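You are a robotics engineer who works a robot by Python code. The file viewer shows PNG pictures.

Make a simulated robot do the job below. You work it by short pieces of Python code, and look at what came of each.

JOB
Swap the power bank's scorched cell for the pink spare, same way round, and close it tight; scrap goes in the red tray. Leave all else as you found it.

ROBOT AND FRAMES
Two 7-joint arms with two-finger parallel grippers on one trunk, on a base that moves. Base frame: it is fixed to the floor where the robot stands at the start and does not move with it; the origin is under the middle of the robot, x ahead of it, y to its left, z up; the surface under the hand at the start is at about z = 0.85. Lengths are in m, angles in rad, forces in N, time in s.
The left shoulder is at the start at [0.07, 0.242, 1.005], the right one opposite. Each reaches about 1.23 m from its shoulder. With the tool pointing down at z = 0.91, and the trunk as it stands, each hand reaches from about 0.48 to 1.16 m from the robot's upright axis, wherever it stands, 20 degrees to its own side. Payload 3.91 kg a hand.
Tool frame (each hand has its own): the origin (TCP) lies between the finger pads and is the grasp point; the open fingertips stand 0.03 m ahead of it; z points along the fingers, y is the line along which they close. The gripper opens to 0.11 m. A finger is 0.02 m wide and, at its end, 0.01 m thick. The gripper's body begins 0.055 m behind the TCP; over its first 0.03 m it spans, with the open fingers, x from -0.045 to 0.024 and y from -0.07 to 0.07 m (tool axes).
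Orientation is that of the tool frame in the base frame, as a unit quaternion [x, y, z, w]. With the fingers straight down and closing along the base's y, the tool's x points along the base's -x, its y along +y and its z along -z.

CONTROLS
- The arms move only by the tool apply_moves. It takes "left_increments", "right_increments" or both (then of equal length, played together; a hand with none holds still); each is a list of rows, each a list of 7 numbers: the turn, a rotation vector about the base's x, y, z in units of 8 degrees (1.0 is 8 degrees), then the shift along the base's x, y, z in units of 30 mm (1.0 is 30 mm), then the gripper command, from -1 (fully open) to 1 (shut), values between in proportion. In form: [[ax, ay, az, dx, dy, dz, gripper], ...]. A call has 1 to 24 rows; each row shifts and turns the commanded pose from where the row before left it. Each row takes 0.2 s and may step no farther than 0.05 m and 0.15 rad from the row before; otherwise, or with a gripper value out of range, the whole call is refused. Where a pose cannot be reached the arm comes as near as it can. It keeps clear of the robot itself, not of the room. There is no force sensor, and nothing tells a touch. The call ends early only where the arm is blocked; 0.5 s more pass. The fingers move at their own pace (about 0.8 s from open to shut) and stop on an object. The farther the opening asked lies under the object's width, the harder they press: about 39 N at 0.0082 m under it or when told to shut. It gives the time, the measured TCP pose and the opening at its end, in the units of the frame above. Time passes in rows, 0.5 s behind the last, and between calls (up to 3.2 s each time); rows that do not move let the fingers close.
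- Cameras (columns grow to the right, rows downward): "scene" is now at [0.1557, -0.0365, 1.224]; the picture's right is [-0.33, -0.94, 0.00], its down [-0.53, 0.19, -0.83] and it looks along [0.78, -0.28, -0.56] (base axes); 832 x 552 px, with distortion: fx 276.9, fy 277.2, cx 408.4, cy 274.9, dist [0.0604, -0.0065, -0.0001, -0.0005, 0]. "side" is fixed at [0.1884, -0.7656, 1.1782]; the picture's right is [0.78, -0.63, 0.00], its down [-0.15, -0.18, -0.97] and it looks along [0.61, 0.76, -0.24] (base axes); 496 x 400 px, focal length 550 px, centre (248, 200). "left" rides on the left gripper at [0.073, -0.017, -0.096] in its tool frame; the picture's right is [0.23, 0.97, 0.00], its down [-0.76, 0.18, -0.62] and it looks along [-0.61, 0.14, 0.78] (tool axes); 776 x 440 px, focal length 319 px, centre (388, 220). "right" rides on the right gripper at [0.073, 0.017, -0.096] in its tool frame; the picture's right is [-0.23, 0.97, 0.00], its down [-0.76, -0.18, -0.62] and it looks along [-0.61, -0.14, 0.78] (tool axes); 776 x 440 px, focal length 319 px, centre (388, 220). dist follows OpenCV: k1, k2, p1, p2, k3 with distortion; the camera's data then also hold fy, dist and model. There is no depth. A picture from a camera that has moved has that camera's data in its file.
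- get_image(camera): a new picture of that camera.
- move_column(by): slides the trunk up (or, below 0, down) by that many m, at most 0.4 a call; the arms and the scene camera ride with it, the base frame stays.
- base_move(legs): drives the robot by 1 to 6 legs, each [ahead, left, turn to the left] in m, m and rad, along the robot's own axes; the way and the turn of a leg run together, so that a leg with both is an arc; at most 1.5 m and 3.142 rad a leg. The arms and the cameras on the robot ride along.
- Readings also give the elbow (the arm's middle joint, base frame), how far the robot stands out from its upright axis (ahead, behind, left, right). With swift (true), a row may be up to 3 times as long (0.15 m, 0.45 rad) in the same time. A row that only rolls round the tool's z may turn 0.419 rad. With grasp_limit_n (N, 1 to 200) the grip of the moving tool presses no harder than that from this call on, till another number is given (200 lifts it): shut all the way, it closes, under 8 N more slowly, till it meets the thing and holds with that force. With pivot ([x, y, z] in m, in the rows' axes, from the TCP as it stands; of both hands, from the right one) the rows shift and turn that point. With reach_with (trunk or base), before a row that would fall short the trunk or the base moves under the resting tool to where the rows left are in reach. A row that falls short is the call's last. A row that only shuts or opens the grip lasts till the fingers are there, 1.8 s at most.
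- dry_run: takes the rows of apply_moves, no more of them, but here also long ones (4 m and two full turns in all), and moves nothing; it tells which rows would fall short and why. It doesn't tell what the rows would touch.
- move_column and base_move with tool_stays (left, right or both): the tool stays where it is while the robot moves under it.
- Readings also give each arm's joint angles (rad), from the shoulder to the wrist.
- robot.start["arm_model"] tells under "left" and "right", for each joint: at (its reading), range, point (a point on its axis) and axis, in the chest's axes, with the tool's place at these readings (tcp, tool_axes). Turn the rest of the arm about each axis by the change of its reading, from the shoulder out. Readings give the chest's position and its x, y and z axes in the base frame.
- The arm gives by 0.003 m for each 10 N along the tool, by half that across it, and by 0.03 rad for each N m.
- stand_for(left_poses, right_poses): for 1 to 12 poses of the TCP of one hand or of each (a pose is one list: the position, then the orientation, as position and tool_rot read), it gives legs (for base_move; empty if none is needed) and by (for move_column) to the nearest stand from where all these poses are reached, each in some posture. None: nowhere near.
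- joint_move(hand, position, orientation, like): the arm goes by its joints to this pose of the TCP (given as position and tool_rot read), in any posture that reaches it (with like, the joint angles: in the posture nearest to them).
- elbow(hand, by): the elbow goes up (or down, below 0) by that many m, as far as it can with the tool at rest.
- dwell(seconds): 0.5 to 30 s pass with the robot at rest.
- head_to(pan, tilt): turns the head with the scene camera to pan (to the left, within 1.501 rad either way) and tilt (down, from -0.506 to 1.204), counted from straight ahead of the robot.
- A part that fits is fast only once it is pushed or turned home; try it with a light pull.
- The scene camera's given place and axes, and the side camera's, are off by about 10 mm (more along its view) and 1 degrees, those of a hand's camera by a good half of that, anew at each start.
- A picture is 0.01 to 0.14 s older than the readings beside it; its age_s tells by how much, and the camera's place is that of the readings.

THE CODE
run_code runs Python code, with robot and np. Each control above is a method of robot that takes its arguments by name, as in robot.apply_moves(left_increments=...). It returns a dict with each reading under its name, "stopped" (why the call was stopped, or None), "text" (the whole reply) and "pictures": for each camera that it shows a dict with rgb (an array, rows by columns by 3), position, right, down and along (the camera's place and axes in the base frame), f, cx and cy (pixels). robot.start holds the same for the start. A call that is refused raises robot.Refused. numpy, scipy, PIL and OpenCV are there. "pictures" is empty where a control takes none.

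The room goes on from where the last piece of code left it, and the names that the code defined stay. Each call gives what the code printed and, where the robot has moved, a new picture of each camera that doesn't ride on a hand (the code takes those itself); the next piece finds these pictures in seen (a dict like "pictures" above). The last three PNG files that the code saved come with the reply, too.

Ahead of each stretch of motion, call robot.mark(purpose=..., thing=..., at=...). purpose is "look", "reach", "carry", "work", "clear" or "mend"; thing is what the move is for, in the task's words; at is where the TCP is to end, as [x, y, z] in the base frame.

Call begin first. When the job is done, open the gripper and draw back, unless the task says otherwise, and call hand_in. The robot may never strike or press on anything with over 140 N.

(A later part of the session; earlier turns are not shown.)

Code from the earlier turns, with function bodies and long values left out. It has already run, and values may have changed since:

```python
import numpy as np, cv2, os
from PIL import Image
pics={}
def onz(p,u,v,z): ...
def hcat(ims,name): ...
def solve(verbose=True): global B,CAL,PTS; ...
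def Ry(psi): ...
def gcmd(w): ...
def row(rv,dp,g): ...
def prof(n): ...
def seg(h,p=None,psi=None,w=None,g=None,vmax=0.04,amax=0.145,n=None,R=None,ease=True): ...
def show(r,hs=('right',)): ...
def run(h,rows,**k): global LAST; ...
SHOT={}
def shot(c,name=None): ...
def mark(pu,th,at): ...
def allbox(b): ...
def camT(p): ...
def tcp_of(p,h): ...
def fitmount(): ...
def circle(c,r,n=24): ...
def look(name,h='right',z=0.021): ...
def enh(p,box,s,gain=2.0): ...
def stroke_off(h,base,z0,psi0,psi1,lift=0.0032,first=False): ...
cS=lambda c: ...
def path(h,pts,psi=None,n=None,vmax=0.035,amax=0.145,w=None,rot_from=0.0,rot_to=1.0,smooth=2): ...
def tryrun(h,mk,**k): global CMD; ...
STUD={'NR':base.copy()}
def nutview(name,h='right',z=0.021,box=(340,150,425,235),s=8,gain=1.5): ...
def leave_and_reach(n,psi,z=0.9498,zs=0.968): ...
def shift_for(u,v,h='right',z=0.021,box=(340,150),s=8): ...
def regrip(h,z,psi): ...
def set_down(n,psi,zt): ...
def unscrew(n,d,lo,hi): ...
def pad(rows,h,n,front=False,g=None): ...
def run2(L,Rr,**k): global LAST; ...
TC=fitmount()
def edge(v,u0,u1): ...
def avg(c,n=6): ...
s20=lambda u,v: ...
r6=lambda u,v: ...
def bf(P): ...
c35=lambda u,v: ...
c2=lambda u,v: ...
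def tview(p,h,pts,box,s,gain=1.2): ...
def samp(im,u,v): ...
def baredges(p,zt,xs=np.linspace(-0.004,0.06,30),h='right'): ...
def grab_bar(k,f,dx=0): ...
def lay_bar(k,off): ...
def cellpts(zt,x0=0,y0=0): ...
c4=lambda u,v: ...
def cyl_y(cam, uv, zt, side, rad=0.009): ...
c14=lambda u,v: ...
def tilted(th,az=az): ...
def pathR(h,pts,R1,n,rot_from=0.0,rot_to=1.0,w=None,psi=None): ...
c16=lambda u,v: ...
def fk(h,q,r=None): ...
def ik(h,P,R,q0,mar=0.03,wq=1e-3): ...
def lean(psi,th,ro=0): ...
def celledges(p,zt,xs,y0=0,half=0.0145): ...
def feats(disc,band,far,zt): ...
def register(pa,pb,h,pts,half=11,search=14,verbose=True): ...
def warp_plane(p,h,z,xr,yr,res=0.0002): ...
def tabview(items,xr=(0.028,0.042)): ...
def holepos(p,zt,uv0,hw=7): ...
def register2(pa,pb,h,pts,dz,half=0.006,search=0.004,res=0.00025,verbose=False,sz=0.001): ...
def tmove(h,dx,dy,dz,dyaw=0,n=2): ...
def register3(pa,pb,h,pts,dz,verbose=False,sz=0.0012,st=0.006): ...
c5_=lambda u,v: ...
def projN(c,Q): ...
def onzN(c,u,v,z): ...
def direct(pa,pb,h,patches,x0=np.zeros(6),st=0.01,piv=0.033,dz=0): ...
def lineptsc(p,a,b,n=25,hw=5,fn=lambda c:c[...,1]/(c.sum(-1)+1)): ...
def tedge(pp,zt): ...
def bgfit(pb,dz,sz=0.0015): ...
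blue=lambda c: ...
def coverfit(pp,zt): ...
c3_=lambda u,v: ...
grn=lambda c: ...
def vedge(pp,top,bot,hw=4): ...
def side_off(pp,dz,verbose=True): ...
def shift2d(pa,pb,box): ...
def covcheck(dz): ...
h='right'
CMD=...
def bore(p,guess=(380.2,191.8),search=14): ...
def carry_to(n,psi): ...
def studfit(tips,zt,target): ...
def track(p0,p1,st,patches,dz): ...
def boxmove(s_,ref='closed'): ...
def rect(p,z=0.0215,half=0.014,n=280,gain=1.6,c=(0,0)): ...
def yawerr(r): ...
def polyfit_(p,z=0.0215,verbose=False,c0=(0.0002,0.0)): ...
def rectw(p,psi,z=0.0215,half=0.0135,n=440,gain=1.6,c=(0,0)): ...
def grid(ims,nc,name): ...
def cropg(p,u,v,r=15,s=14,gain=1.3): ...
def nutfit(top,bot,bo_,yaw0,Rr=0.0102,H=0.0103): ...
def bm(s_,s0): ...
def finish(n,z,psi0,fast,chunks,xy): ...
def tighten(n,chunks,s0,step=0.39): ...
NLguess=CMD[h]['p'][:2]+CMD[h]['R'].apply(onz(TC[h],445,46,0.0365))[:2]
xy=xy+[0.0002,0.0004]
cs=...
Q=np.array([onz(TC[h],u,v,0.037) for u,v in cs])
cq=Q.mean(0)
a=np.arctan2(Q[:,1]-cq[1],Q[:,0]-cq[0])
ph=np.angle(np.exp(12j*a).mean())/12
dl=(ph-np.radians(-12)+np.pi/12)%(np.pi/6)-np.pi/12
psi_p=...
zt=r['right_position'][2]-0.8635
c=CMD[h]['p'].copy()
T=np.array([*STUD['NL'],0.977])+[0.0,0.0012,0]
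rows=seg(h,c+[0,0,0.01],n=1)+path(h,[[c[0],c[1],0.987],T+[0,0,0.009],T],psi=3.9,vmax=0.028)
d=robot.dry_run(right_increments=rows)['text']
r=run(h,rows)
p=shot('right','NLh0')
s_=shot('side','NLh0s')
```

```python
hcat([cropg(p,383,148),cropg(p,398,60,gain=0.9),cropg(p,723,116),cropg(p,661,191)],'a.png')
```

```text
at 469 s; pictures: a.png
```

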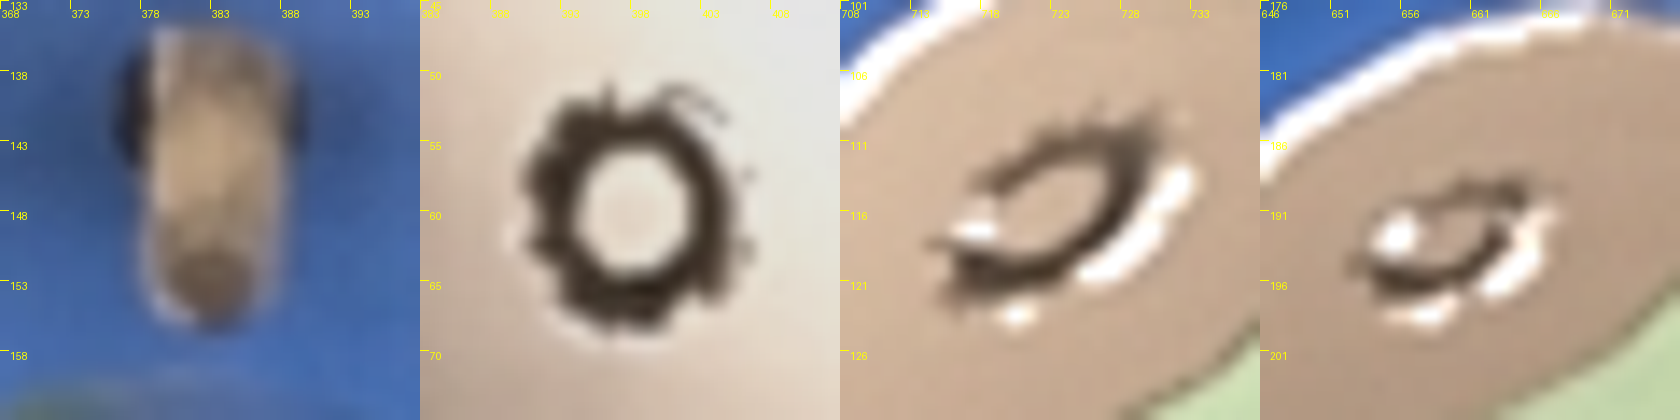

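```python
P0=SHOT['NLh0'][1]
st=studfit({'NL':(383.0,153.6),'FL':(398.3,60.0),'FR':(722.8,116.1),'NR':(659.3,192.3)},0.0526,'NL');z0=st[2]
bo=onz(TC[h],*bore(P0)[0],0.0209);e=st-bo;print(e*1000)
PT=[(375,32,422,86,z0-0.0004),(640,176,684,208,z0-0.0004),(440,152,520,176,z0+0.012),(520,162,594,188,z0+0.012),(338,60,362,140,z0+0.012),(500,190,620,212,z0+0.012)]
dz=-0.017
r=run(h,tmove(h,0.75*e[0],0.75*e[1],dz,n=3))
p=shot('right','NLh1');s_=shot('side','NLh1s')
print(np.round((track(P0,p,st,PT,dz)-bo)*1000,2), bore(p))
hcat([enh(p,(330,130,440,230),7,1.5),enh(s_,(204,206,248,250),16,1.5)],'a.png')
```

```text
stud [ 1.13  1.24 -0.6 ] [ 0.0224 -0.0024 -0.0001] [ 0.4 -0.1 -0.3  0.2 -0.1 -0.7 -0.1  0.4]
[ 1.2711  1.0512 31.1   ]
t 470.3 stopped None
right [ 0.6512 -0.1387  0.9659] err mm [-1.4617  0.7497  5.9   ] rot err [ 0.0067  0.0048 -0.0022] w 0.0198 q [-0.874, 2.138, 1.087, 2.164, 1.934, -1.473, -2.644]
moved (tool) mm [-0.62 -1.32  0.69] yaw -0.0009 tilt [ 0.0004 -0.0017] sig [0.07 0.03 0.17 0.5  1.02 2.09] res [0.22, 0.23, 0.18, 0.07, 0.36, 0.07]
[ 0.65 -0.27 14.79] (array([380.7672, 191.5876]), 0.7809982895851135)
at 470 s; pictures: scene, side, a.png
```

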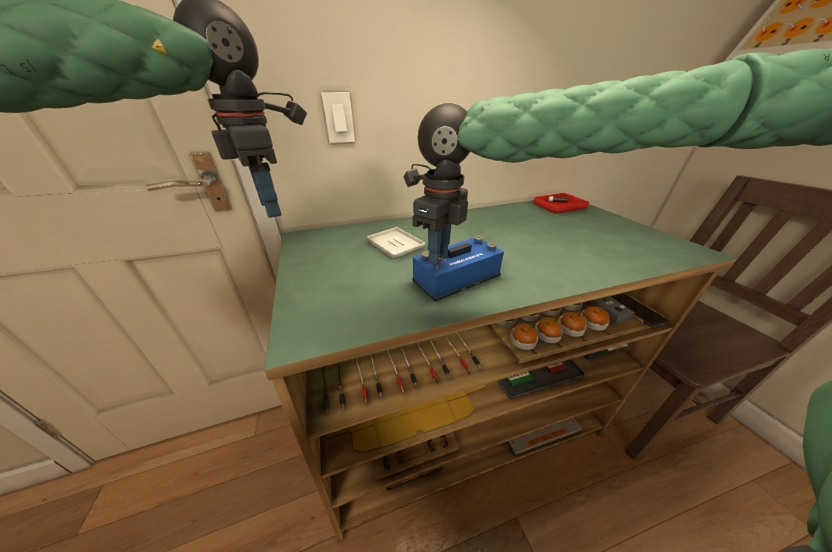

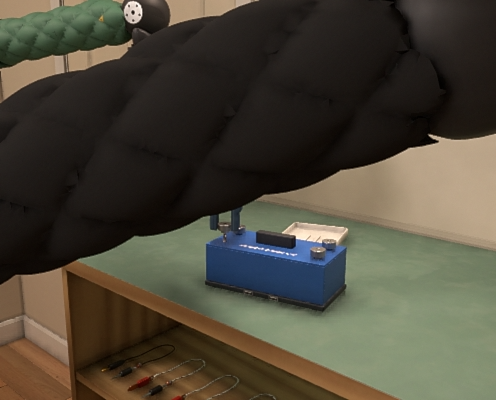

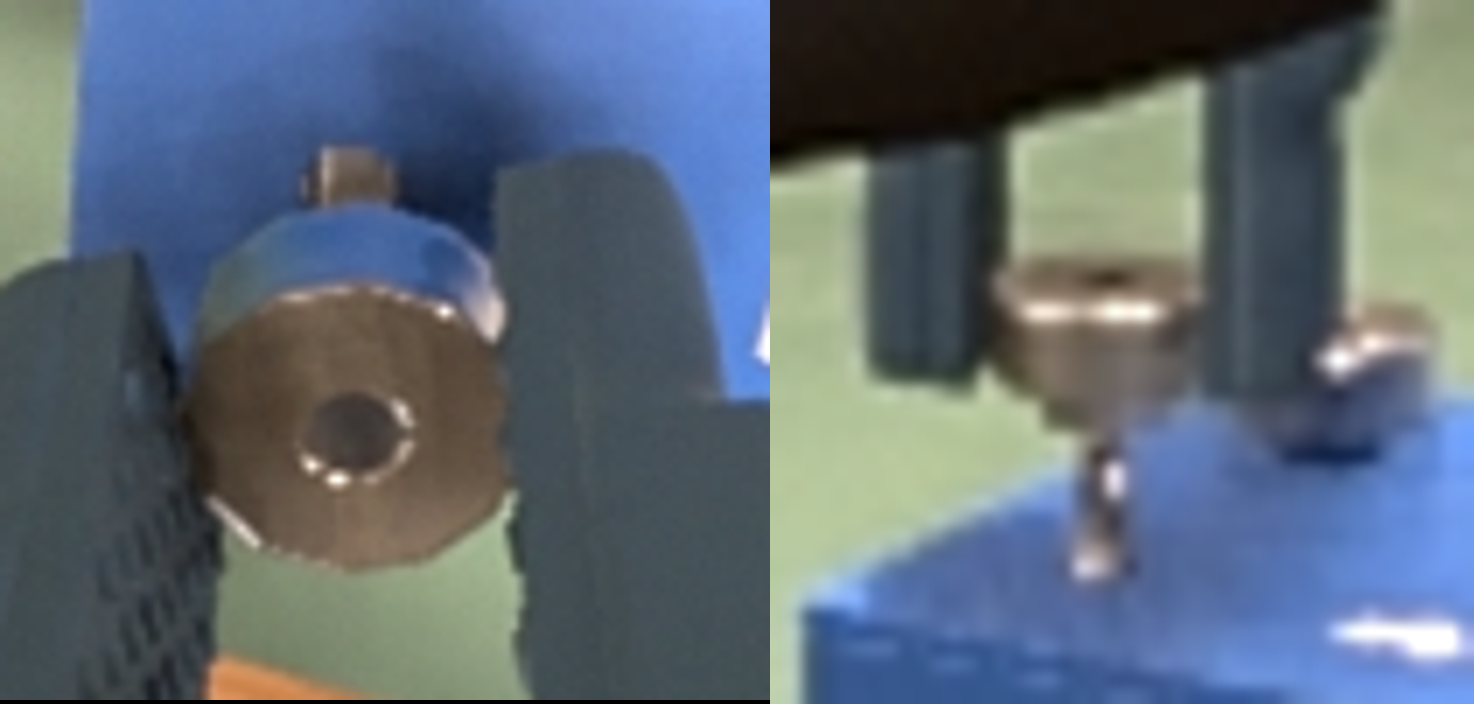

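```python
r=run(h,tmove(h,0.00045,0,-0.001,n=1)+tmove(h,0,0,-0.0045,n=3));dz+=-0.0055
p=shot('right','NLh2');e=(track(P0,p,st,PT,dz)-bo)*1000;print(np.round(e,2),bore(p))
if e[2]<10.8 and abs(bore(p)[0][1]-191.6)<0.7:
    d_=-(e[2]-3.2)/1000-0.0005
    r=run(h,tmove(h,0,0,d_,n=3));dz+=d_
    p=shot('right','NLh3');e=(track(P0,p,st,PT,dz)-bo)*1000;print(np.round(e,2),bore(p))
s_=shot('side')
hcat([enh(p,(330,130,440,230),7,1.5),enh(s_,(204,206,248,250),16,1.5)],'a.png');print(CMD[h]['p'])
```

```text
t 471.4 stopped None
right [ 0.653  -0.1382  0.9597] err mm [0.0116 0.9402 5.2   ] rot err [ 0.006   0.0067 -0.0022] w 0.0198 q [-0.88, 2.14, 1.082, 2.164, 1.927, -1.466, -2.644]
moved (tool) mm [-1.55 -1.75  0.66] yaw -0.0003 tilt [ 0.0007 -0.0008] sig [0.07 0.03 0.16 0.51 0.99 2.05] res [0.28, 0.28, 0.25, 0.09, 0.47, 0.08]
[-0.28 -0.7   9.26] (array([381.536 , 191.6857]), 0.5787571668624878)
t 472.4 stopped None
right [ 0.6528 -0.1382  0.9539] err mm [-0.1884  0.9402  5.9571] rot err [ 0.006   0.0067 -0.0022] w 0.02 q [-0.864, 2.145, 1.049, 2.171, 1.923, -1.443, -2.646]
moved (tool) mm [-0.98 -1.2   0.22] yaw -0.0021 tilt [0.0007 0.0009] sig [0.07 0.03 0.17 0.5  0.93 2.03] res [0.32, 0.34, 0.24, 0.11, 0.72, 0.09]
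[ 0.29 -0.15  2.27] (array([380.4185, 191.3656]), 0.8722285628318787)
[ 0.653  -0.1391  0.9479]
at 472 s; pictures: scene, side, a.png
```

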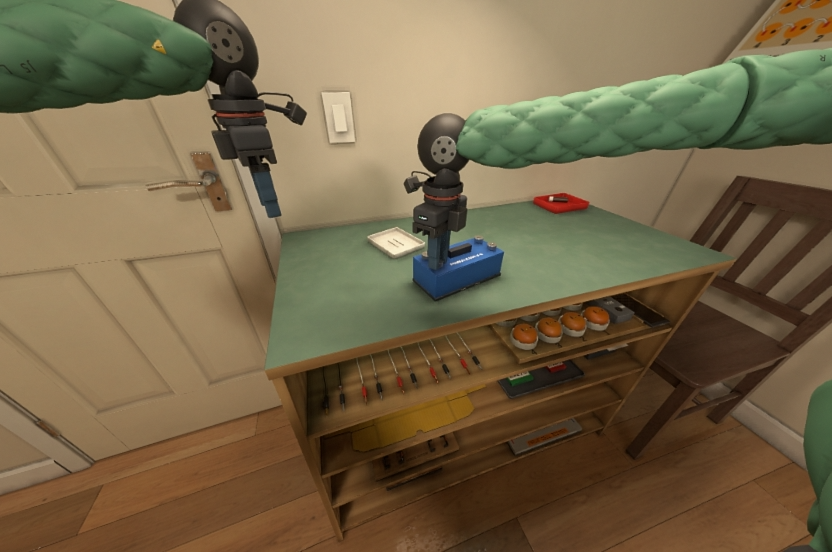

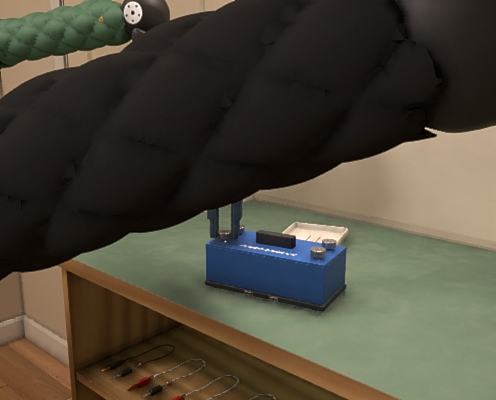

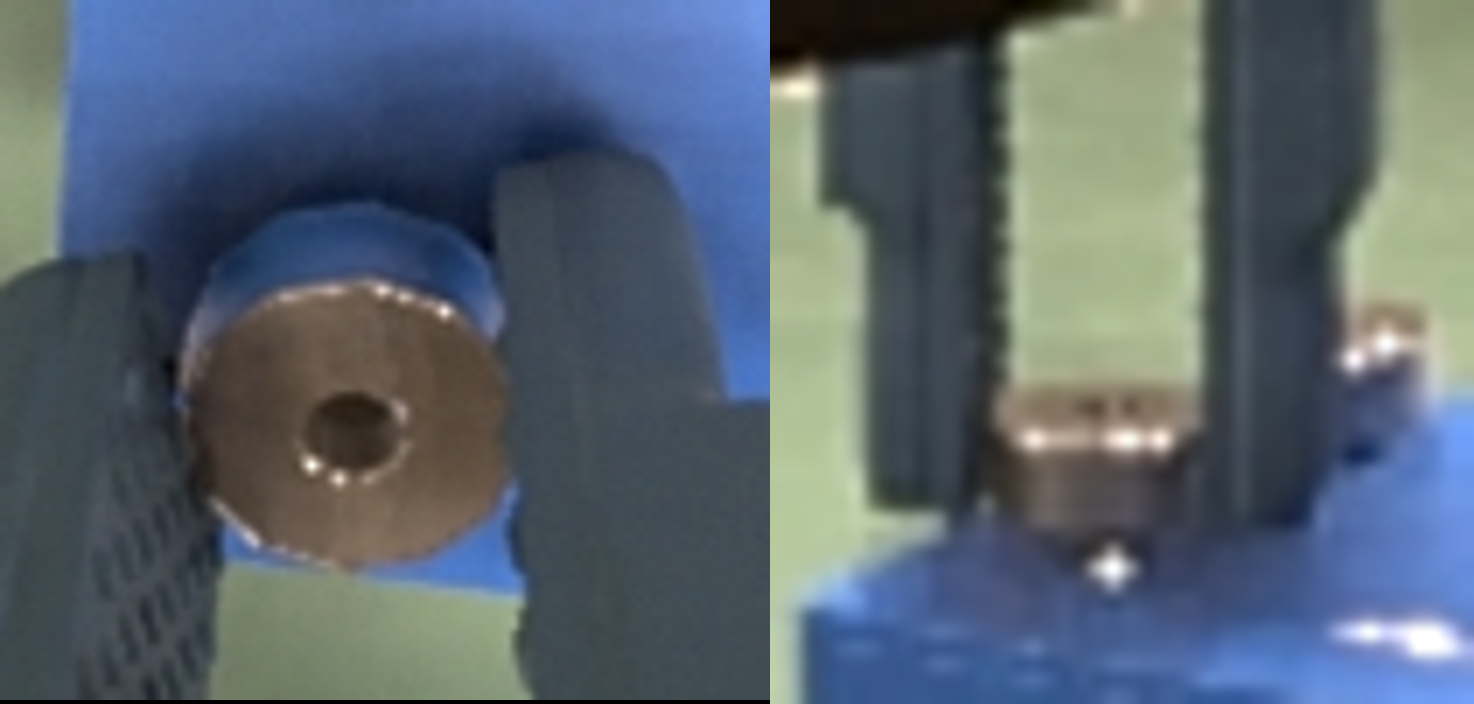

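```python
xy=CMD[h]['p'][:2].copy()
mark('work','screw on near left thumb nut',[*xy,0.946])
r=run(h,seg(h,[*xy,0.9463],n=1)+seg(h,[*xy,0.9458],psi=-1.68,amax=0.41))
p=shot('right','NLs0');s_=shot('side');print(boxmove(s_))
hcat([cropg(p,381,185,r=35,s=12,gain=1.2),enh(s_,(204,206,248,250),16,1.5)],'a.png')
```

```text
t 476.0 stopped None
right [ 0.6522 -0.1372  0.9516] err mm [-0.7884  1.9402  5.8   ] rot err [ 0.0031  0.0055 -0.004 ] w 0.0199 q [-0.41, 2.499, 0.412, 2.173, 2.236, -1.0, 2.684]
(array([ 0.55, -0.76]), array([ 0.33, -0.18]), array([0.22, 0.19]))
at 476 s; pictures: scene, side, a.png
```

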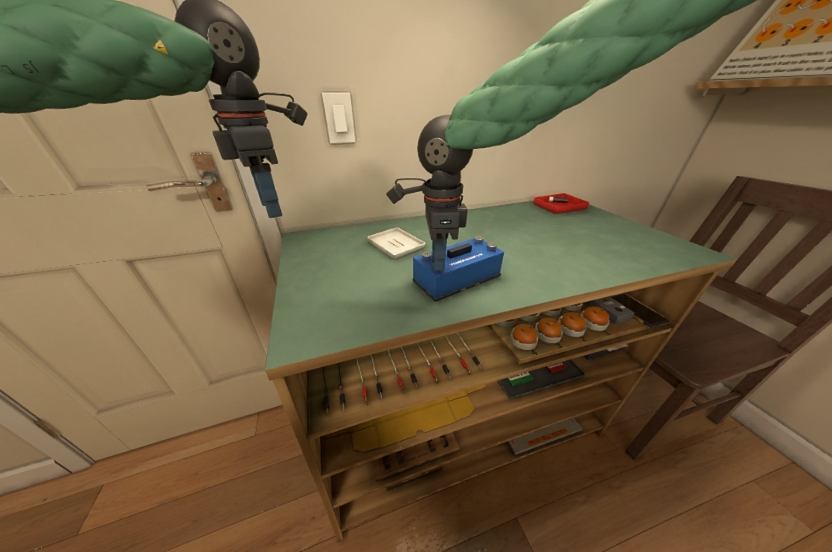

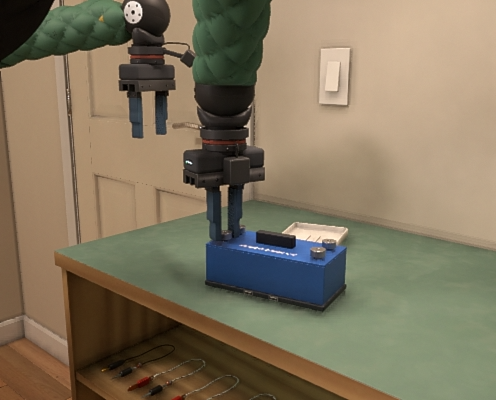

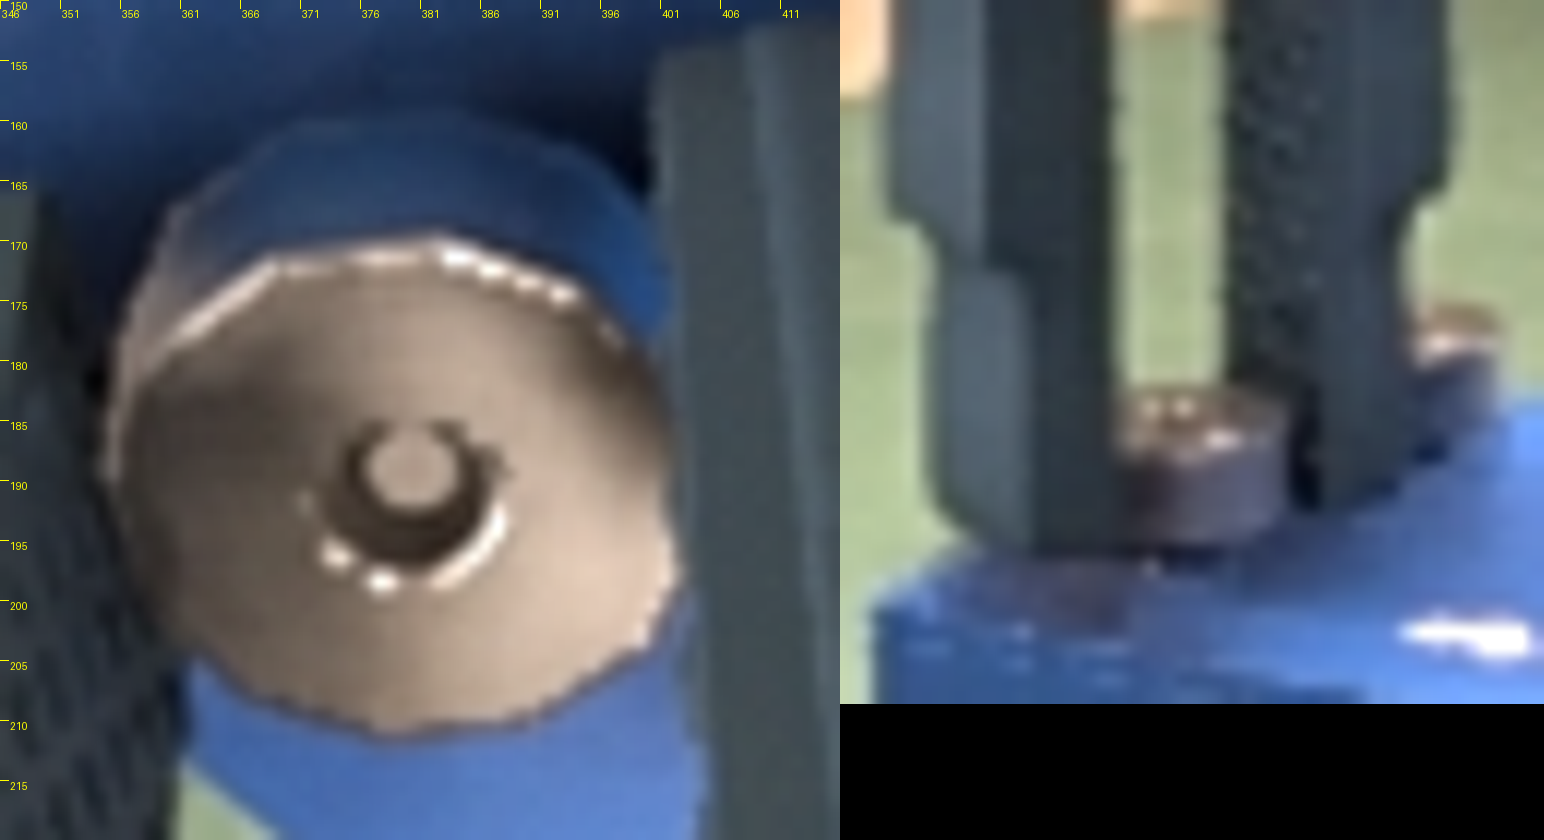

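```python
ims=[]
for k,z in enumerate([0.9462,0.9456]):
    r=run(h,seg(h,p=[*xy,z],w=0.029,n=2)+seg(h,psi=3.92,amax=0.41)+seg(h,w=0.008,n=1))
    p=shot('right',f'NLg{k+1}');ims.append(rect(p,n=400))
    r=run(h,seg(h,[*xy,z-0.0006],psi=-1.68,amax=0.41))
    p=shot('right',f'NLs{k+1}');s_=shot('side');ims.append(rect(p,n=400,gain=1.2))
    print(boxmove(s_))
hcat(ims,'a.png')
```

```text
t 481.1 stopped None
right [ 0.6527 -0.1377  0.9526] err mm [-0.2884  1.4402  6.4   ] rot err [0.0011 0.0026 0.003 ] w 0.0193 q [-0.885, 2.142, 1.072, 2.171, 1.909, -1.456, -2.662]
t 484.5 stopped None
right [ 0.6521 -0.1381  0.9516] err mm [-0.8884  1.0402  6.    ] rot err [-0.0025  0.0058 -0.0012] w 0.0186 q [-0.433, 2.464, 0.452, 2.173, 2.199, -1.042, 2.714]
(array([ 0.6 , -0.73]), array([ 0.33, -0.17]), array([0.22, 0.19]))
t 489.4 stopped None
right [ 0.6529 -0.1381  0.9516] err mm [-0.0884  1.0402  6.    ] rot err [0.0011 0.0026 0.003 ] w 0.0186 q [-0.852, 2.15, 1.031, 2.171, 1.923, -1.435, -2.669]
t 492.9 stopped None
right [ 0.6514 -0.1364  0.9517] err mm [-1.5884  2.7402  6.7   ] rot err [-0.0027  0.003  -0.0068] w 0.0186 q [-0.417, 2.494, 0.421, 2.173, 2.225, -1.009, 2.695]
(array([ 0.61, -0.76]), array([ 0.4 , -0.19]), array([0.22, 0.18]))
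at 493 s; pictures: scene, side, a.png
```

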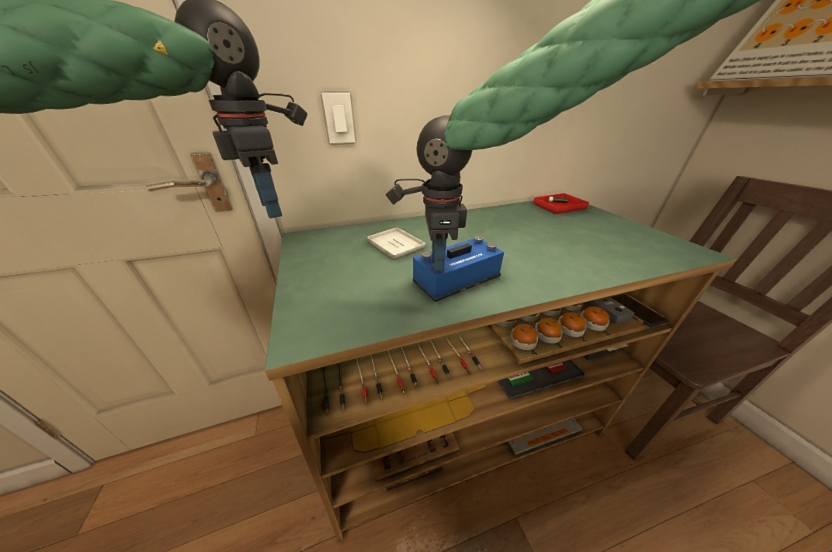

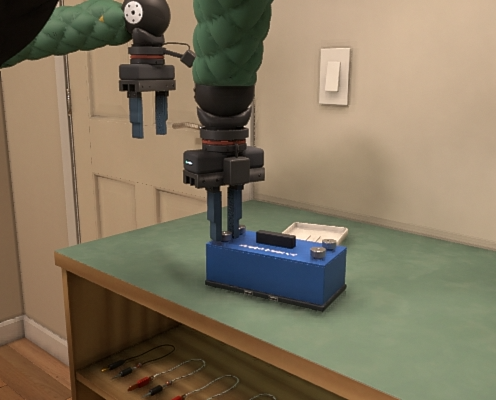

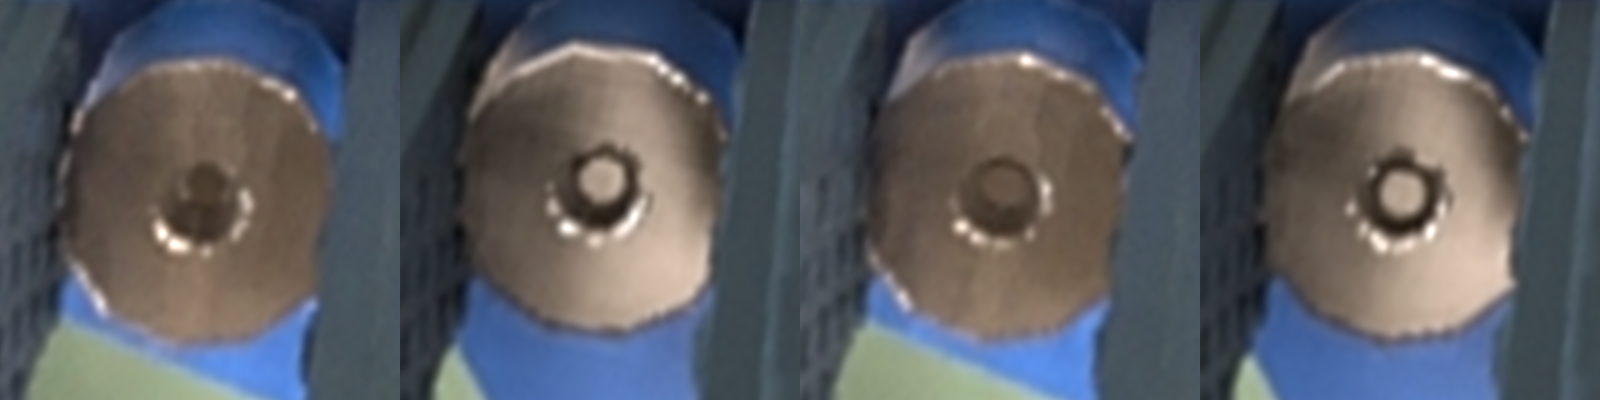

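```python
def bm(s_,s0): return np.round(shift2d(s0,s_,(232,286,285,306)),2),np.round(shift2d(s0,s_,(305,280,352,315)),2)
finish('NL',0.9447,3.92,2.3,6,xy+[0,0.0003])
```

```text
t 497.5 stopped None
right [ 0.6514 -0.1367  0.9521] err mm [-1.5884  2.1402  7.4   ] rot err [-0.0012  0.0082 -0.0051] w 0.0182 q [-0.885, 2.142, 1.073, 2.171, 1.916, -1.459, -2.655]
t 499.4 stopped None
right [ 0.6514 -0.1366  0.9518] err mm [-1.5884  2.2402  7.4   ] rot err [0.0057 0.0001 0.0017] w 0.0182 q [-0.705, 2.21, 0.845, 2.176, 1.974, -1.323, -0.408]
(array([-0.08,  0.05]), array([ 0.05, -0.  ]))
t 500.6 stopped None
right [ 0.6514 -0.1363  0.9518] err mm [-1.5884  2.5402  7.4   ] rot err [ 0.0028 -0.0005 -0.0002] w 0.0186 q [-0.67, 2.232, 0.798, 2.176, 1.988, -1.295, -0.026]
1.23 (array([-0.07,  0.04]), array([0.05, 0.  ])) -0.0002
t 501.6 stopped None
right [ 0.6517 -0.1363  0.9518] err mm [-1.2884  2.5402  7.4   ] rot err [ 0.0045 -0.0002  0.0094] w 0.0186 q [-0.628, 2.258, 0.74, 2.175, 2.016, -1.258, 0.33]
0.84 (array([-0.07,  0.01]), array([0.05, 0.01])) 0.0094
t 502.6 stopped None
right [ 0.6517 -0.1363  0.9518] err mm [-1.2884  2.5402  7.4   ] rot err [-0.0024  0.0015  0.0016] w 0.0199 q [-0.588, 2.292, 0.689, 2.173, 2.04, -1.227, 0.714]
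0.45 (array([-0.05, -0.  ]), array([0.04, 0.07])) 0.0016
t 503.6 stopped None
right [ 0.6518 -0.1364  0.9518] err mm [-1.1884  2.4402  7.4   ] rot err [-0.004  -0.0001  0.004 ] w 0.0183 q [-0.55, 2.323, 0.637, 2.173, 2.066, -1.189, 1.079]
0.06 (array([-0.05, -0.01]), array([0.04, 0.07])) 0.004
t 504.6 stopped None
right [ 0.6515 -0.1364  0.952 ] err mm [-1.4884  2.4402  7.6   ] rot err [-0.0046  0.0089  0.0004] w 0.0196 q [-0.529, 2.346, 0.606, 2.171, 2.093, -1.169, 1.452]
-0.33 (array([-0.06,  0.05]), array([0.06, 0.05])) 0.0004
t 505.7 stopped None
right [ 0.6523 -0.1386  0.9519] err mm [-0.6884  0.2402  7.5   ] rot err [-0.0033 -0.003   0.0006] w 0.0185 q [-0.527, 2.346, 0.602, 2.175, 2.082, -1.162, 1.845]
-0.72 (array([-0.03,  0.05]), array([0.04, 0.06])) 0.0006
at 506 s; pictures: scene, side, a.png
```

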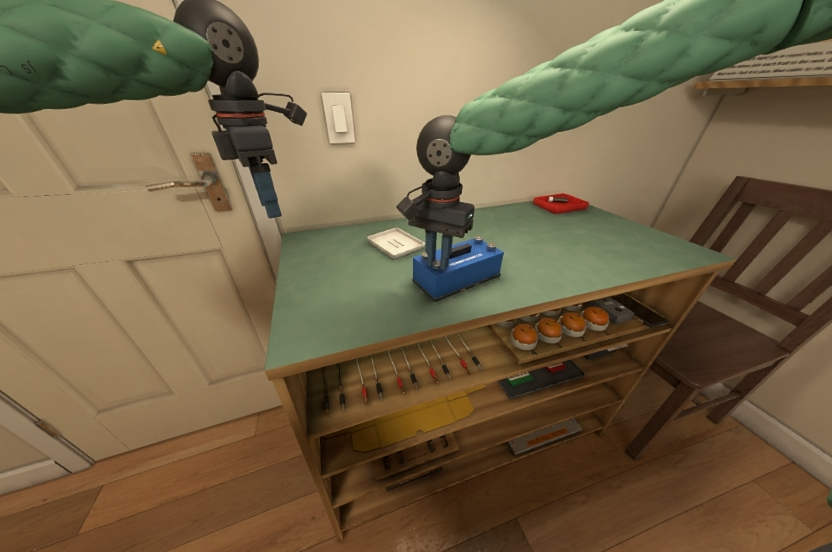

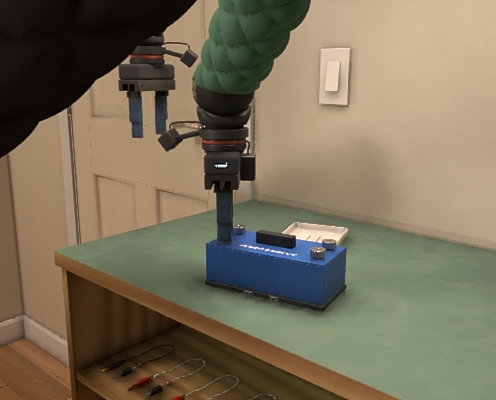

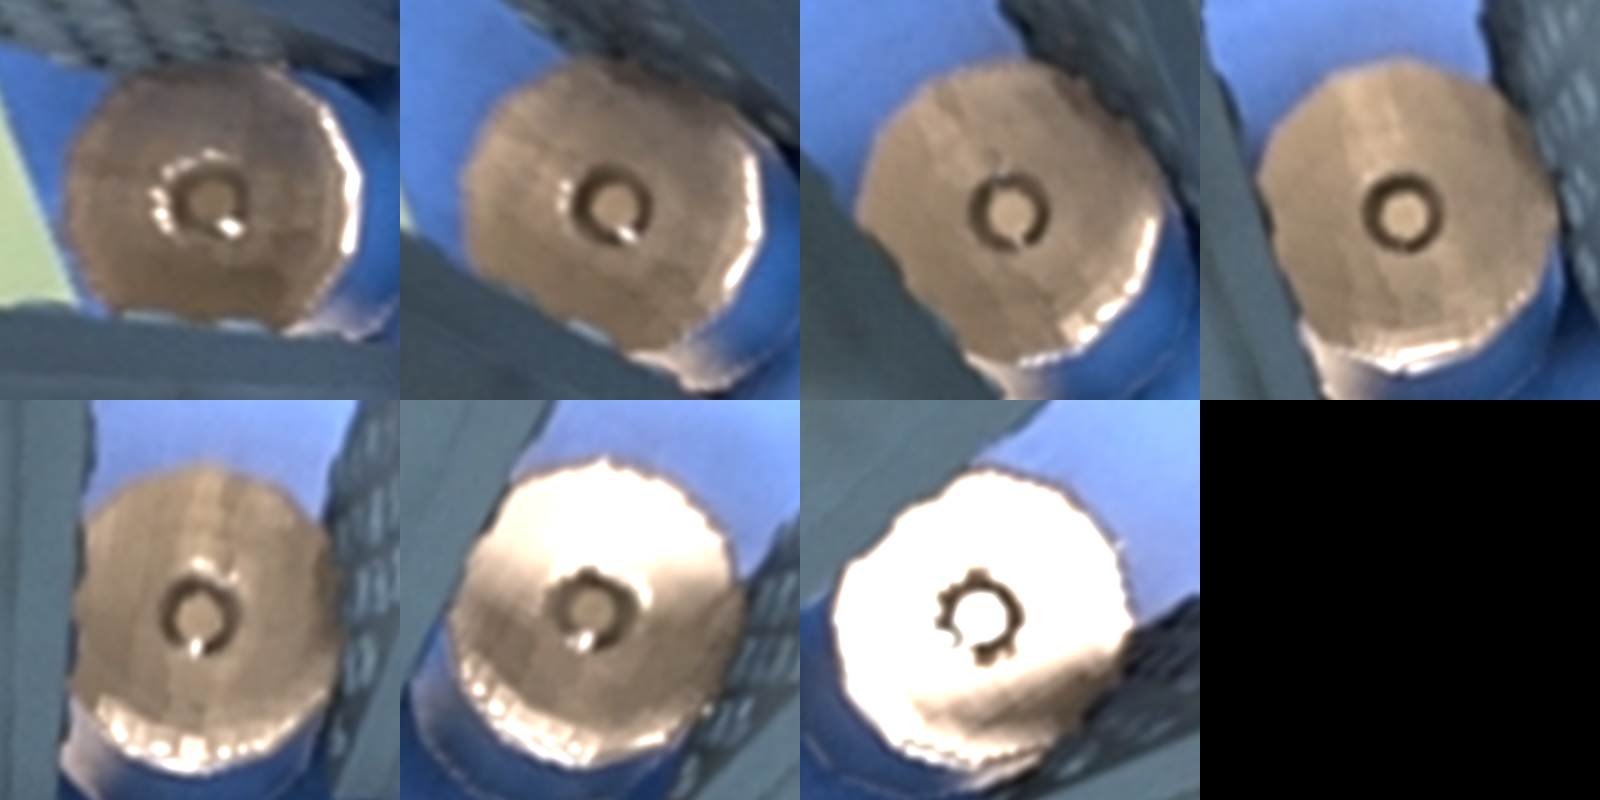

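```python
def psi_of(p):
    Rc=np.c_[p['right'],p['down'],p['along']];Rt=np.c_[TC[h]['right'],TC[h]['down'],TC[h]['along']]
    R=Rc@Rt.T;return np.arctan2(-R[1,0],-R[0,0]),np.array(p['position'])-R@np.array(TC[h]['position'])
for n in ['r1','r2','r3','r4','f1','f2','g1','h1','NLf5']:
    ps,pos=psi_of(SHOT[n][1]);print(n,SHOT[n][0],round(ps,3),np.round(pos,4))
ims=[]
for n in ['r3','f1','g1','h1']:
    ps,pos=psi_of(SHOT[n][1]);ims.append(rectw(SHOT[n][1],ps,z=pos[2]-0.9294,n=400,gain=1.5))
for n in ['NRw13','FRf6','FLf3','NLf3']:
    ps,pos=psi_of(SHOT[n][1]);ims.append(rectw(SHOT[n][1],ps,z=pos[2]-0.9294,n=400,gain=1.5))
grid(ims,4,'a.png')
```

```text
r1 right -2.051 [ 0.7043 -0.2718  0.9914]
r2 right -2.05 [ 0.7069 -0.2723  0.9558]
r3 right -1.808 [ 0.7048 -0.2717  0.9556]
r4 right -2.734 [ 0.7097 -0.2719  0.9571]
f1 right -0.803 [ 0.7447 -0.2596  0.9565]
f2 right 0.392 [ 0.7451 -0.2632  0.9598]
g1 right -0.706 [ 0.6841 -0.123   0.9552]
h1 right -0.713 [ 0.6465 -0.1411  0.9563]
NLf5 right -0.723 [ 0.6477 -0.138   0.9578]
at 506 s; pictures: a.png
```

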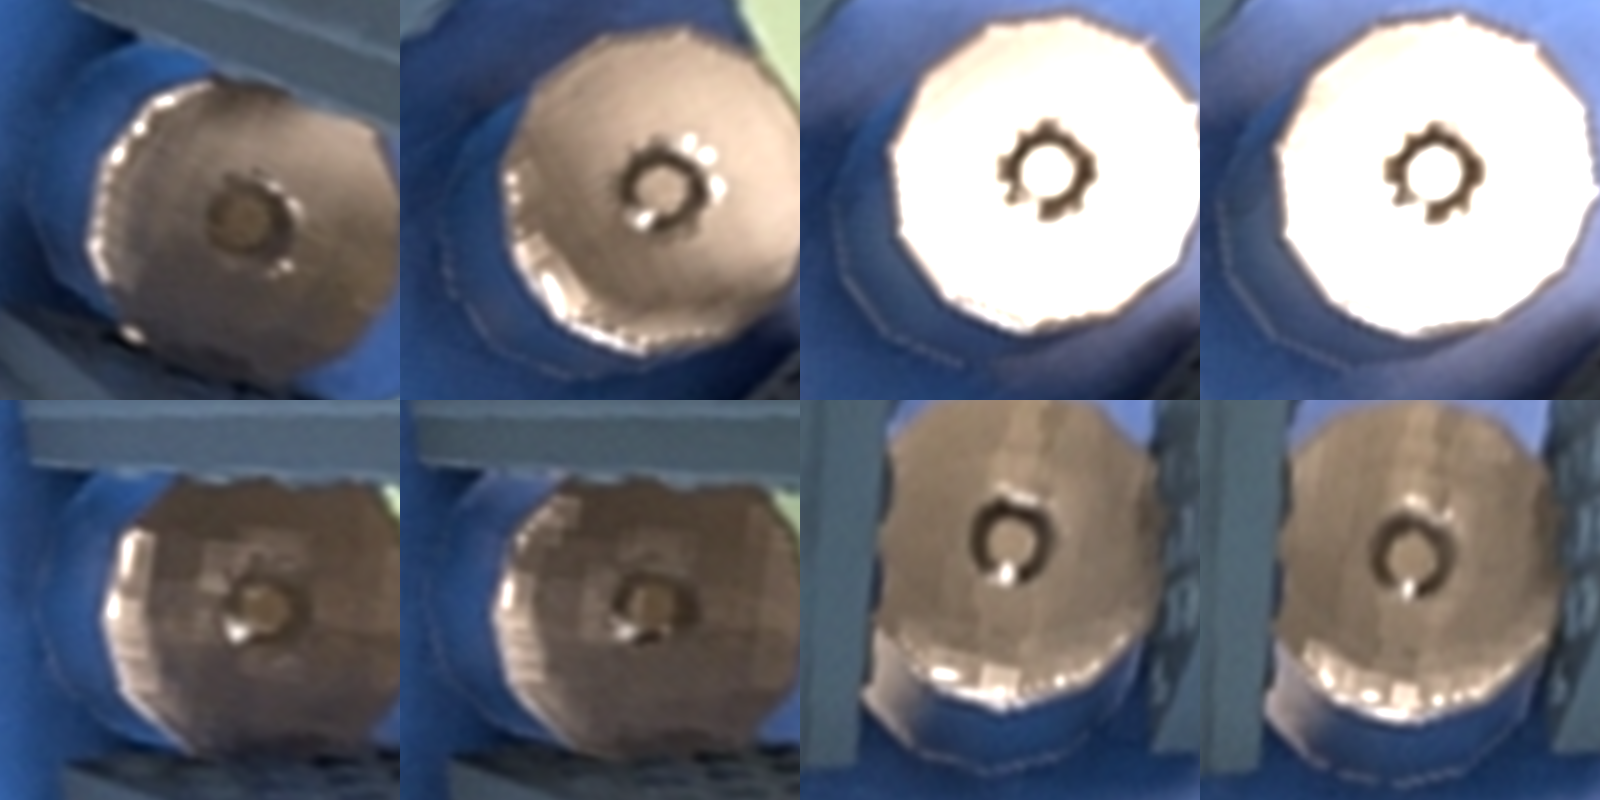

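```python
c=CMD[h]['p'].copy();T=[0.64,-0.27,1.07]
mark('clear','power bank',T)
rows=seg(h,w=0.030,n=1)+seg(h,c+[0,0,0.015],n=1)+path(h,[[c[0],c[1],1.03],T],psi=0.2,vmax=0.035,w=0.08)
d=robot.dry_run(right_increments=rows)['text'];print(len(rows),d[:300])
assert d.startswith('every row')
r=run(h,rows)
p=shot('right','end_r');Image.fromarray(p['rgb']).save('a.png')
s_=shot('side','end_s');sc=shot('scene','end_c')
hcat([enh(pics['side'],(190,210,360,320),5,1.4),enh(s_,(190,210,360,320),5,1.4)],'b.png')
enh(sc,(350,180,610,320),6,1.3).save('c.png')
```

```text
10 every row is in reach
t 508.4 stopped None
right [ 0.6385 -0.267   1.0778] err mm [-1.5  3.   7.8] rot err [-0.002  -0.0002  0.0003] w 0.0796 q [-0.354, 2.033, 0.709, 2.107, 2.089, -1.597, 0.785]
at 508 s; pictures: scene, side, a.png, b.png, c.png
```

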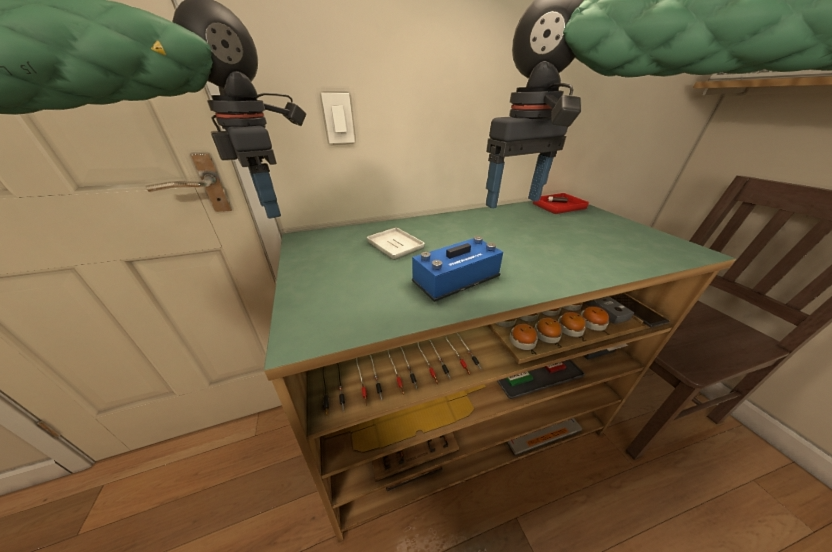

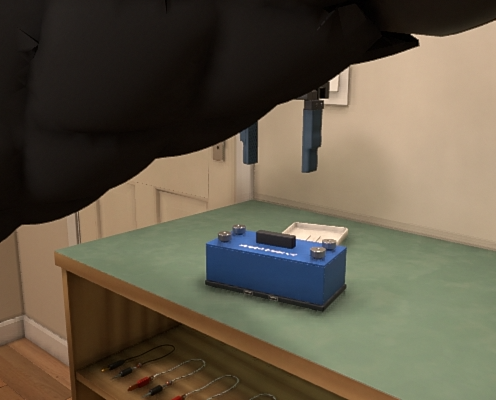

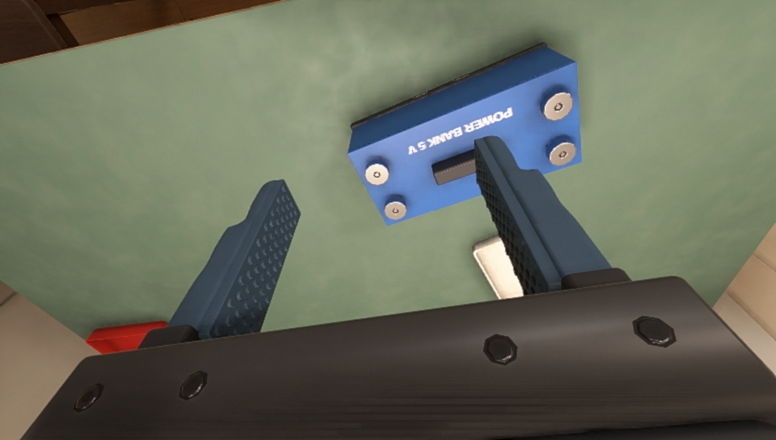

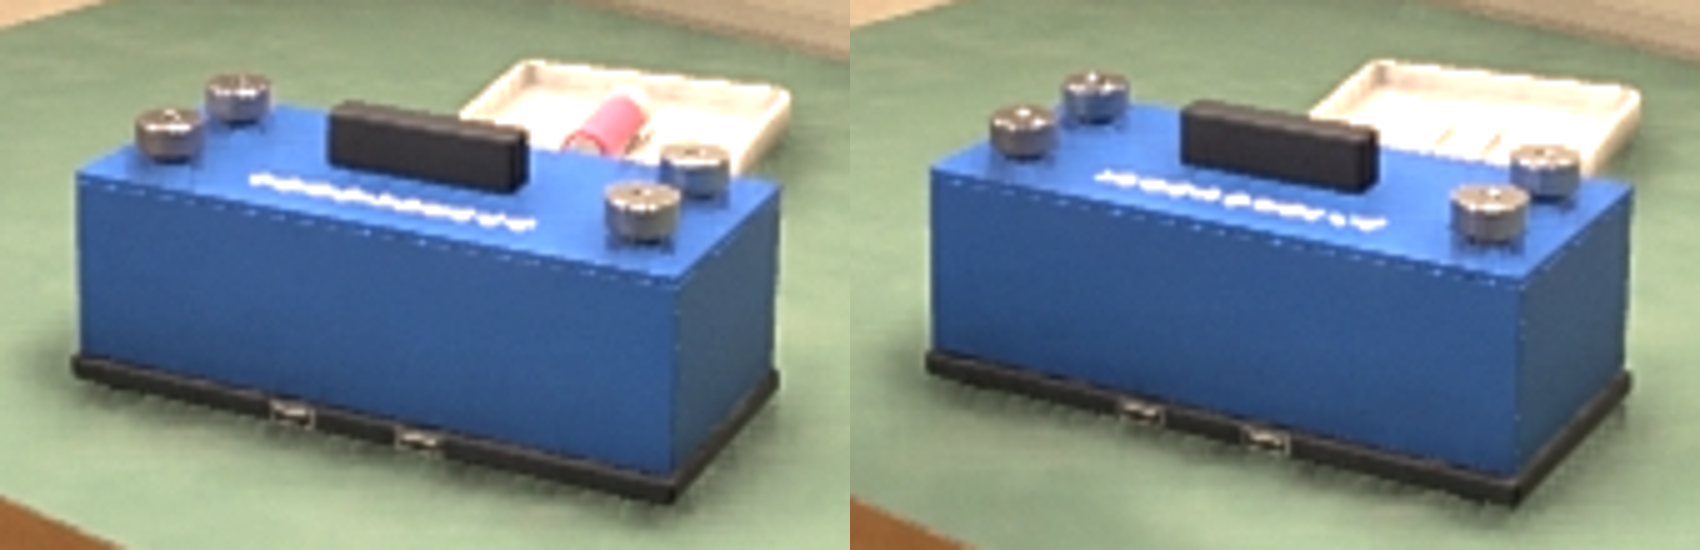

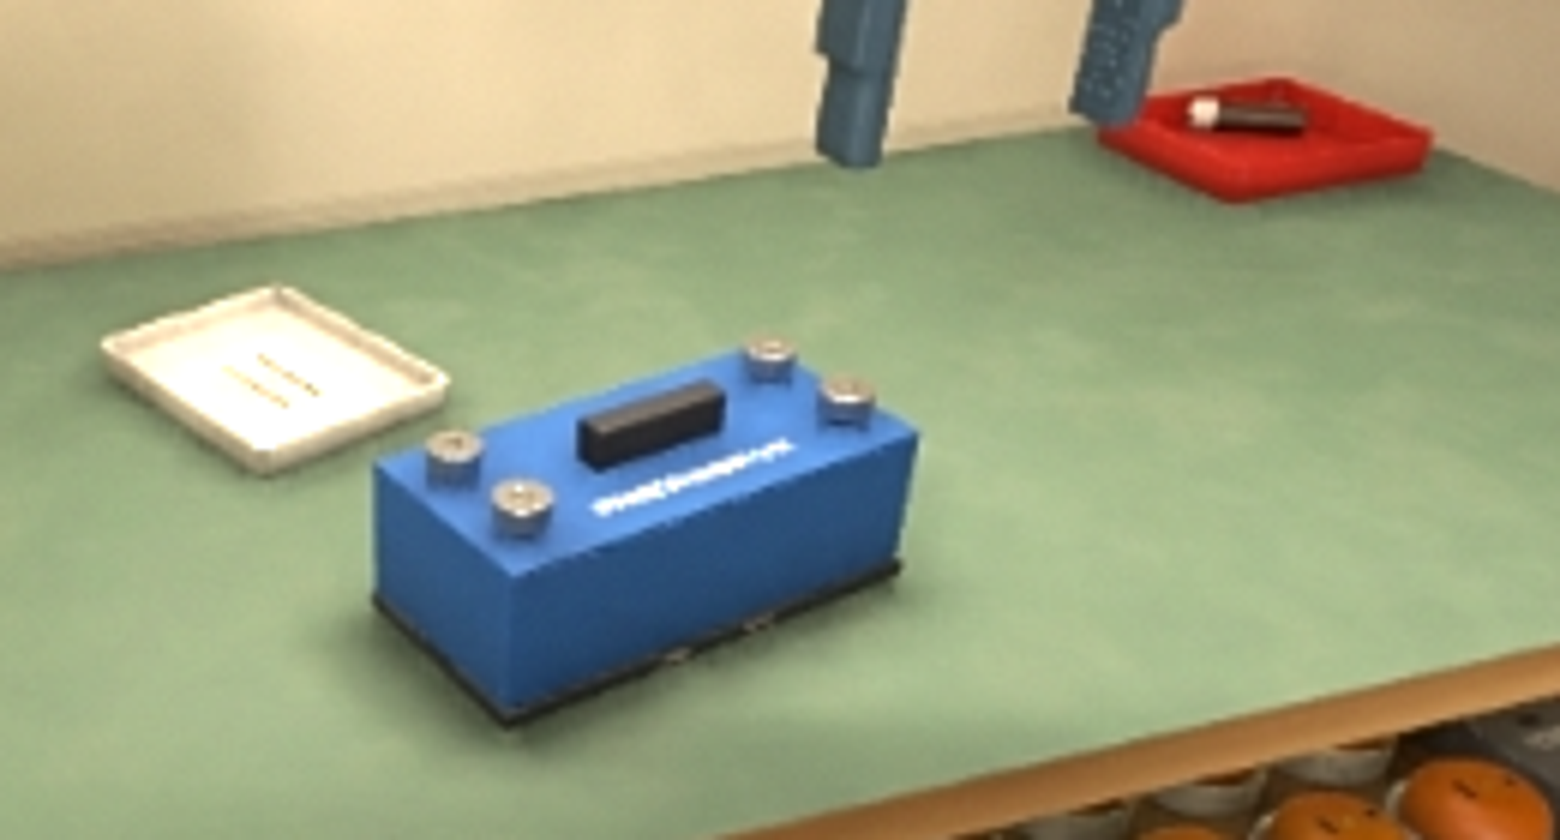

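Request:
hand_in()

```text
Handed in.
```

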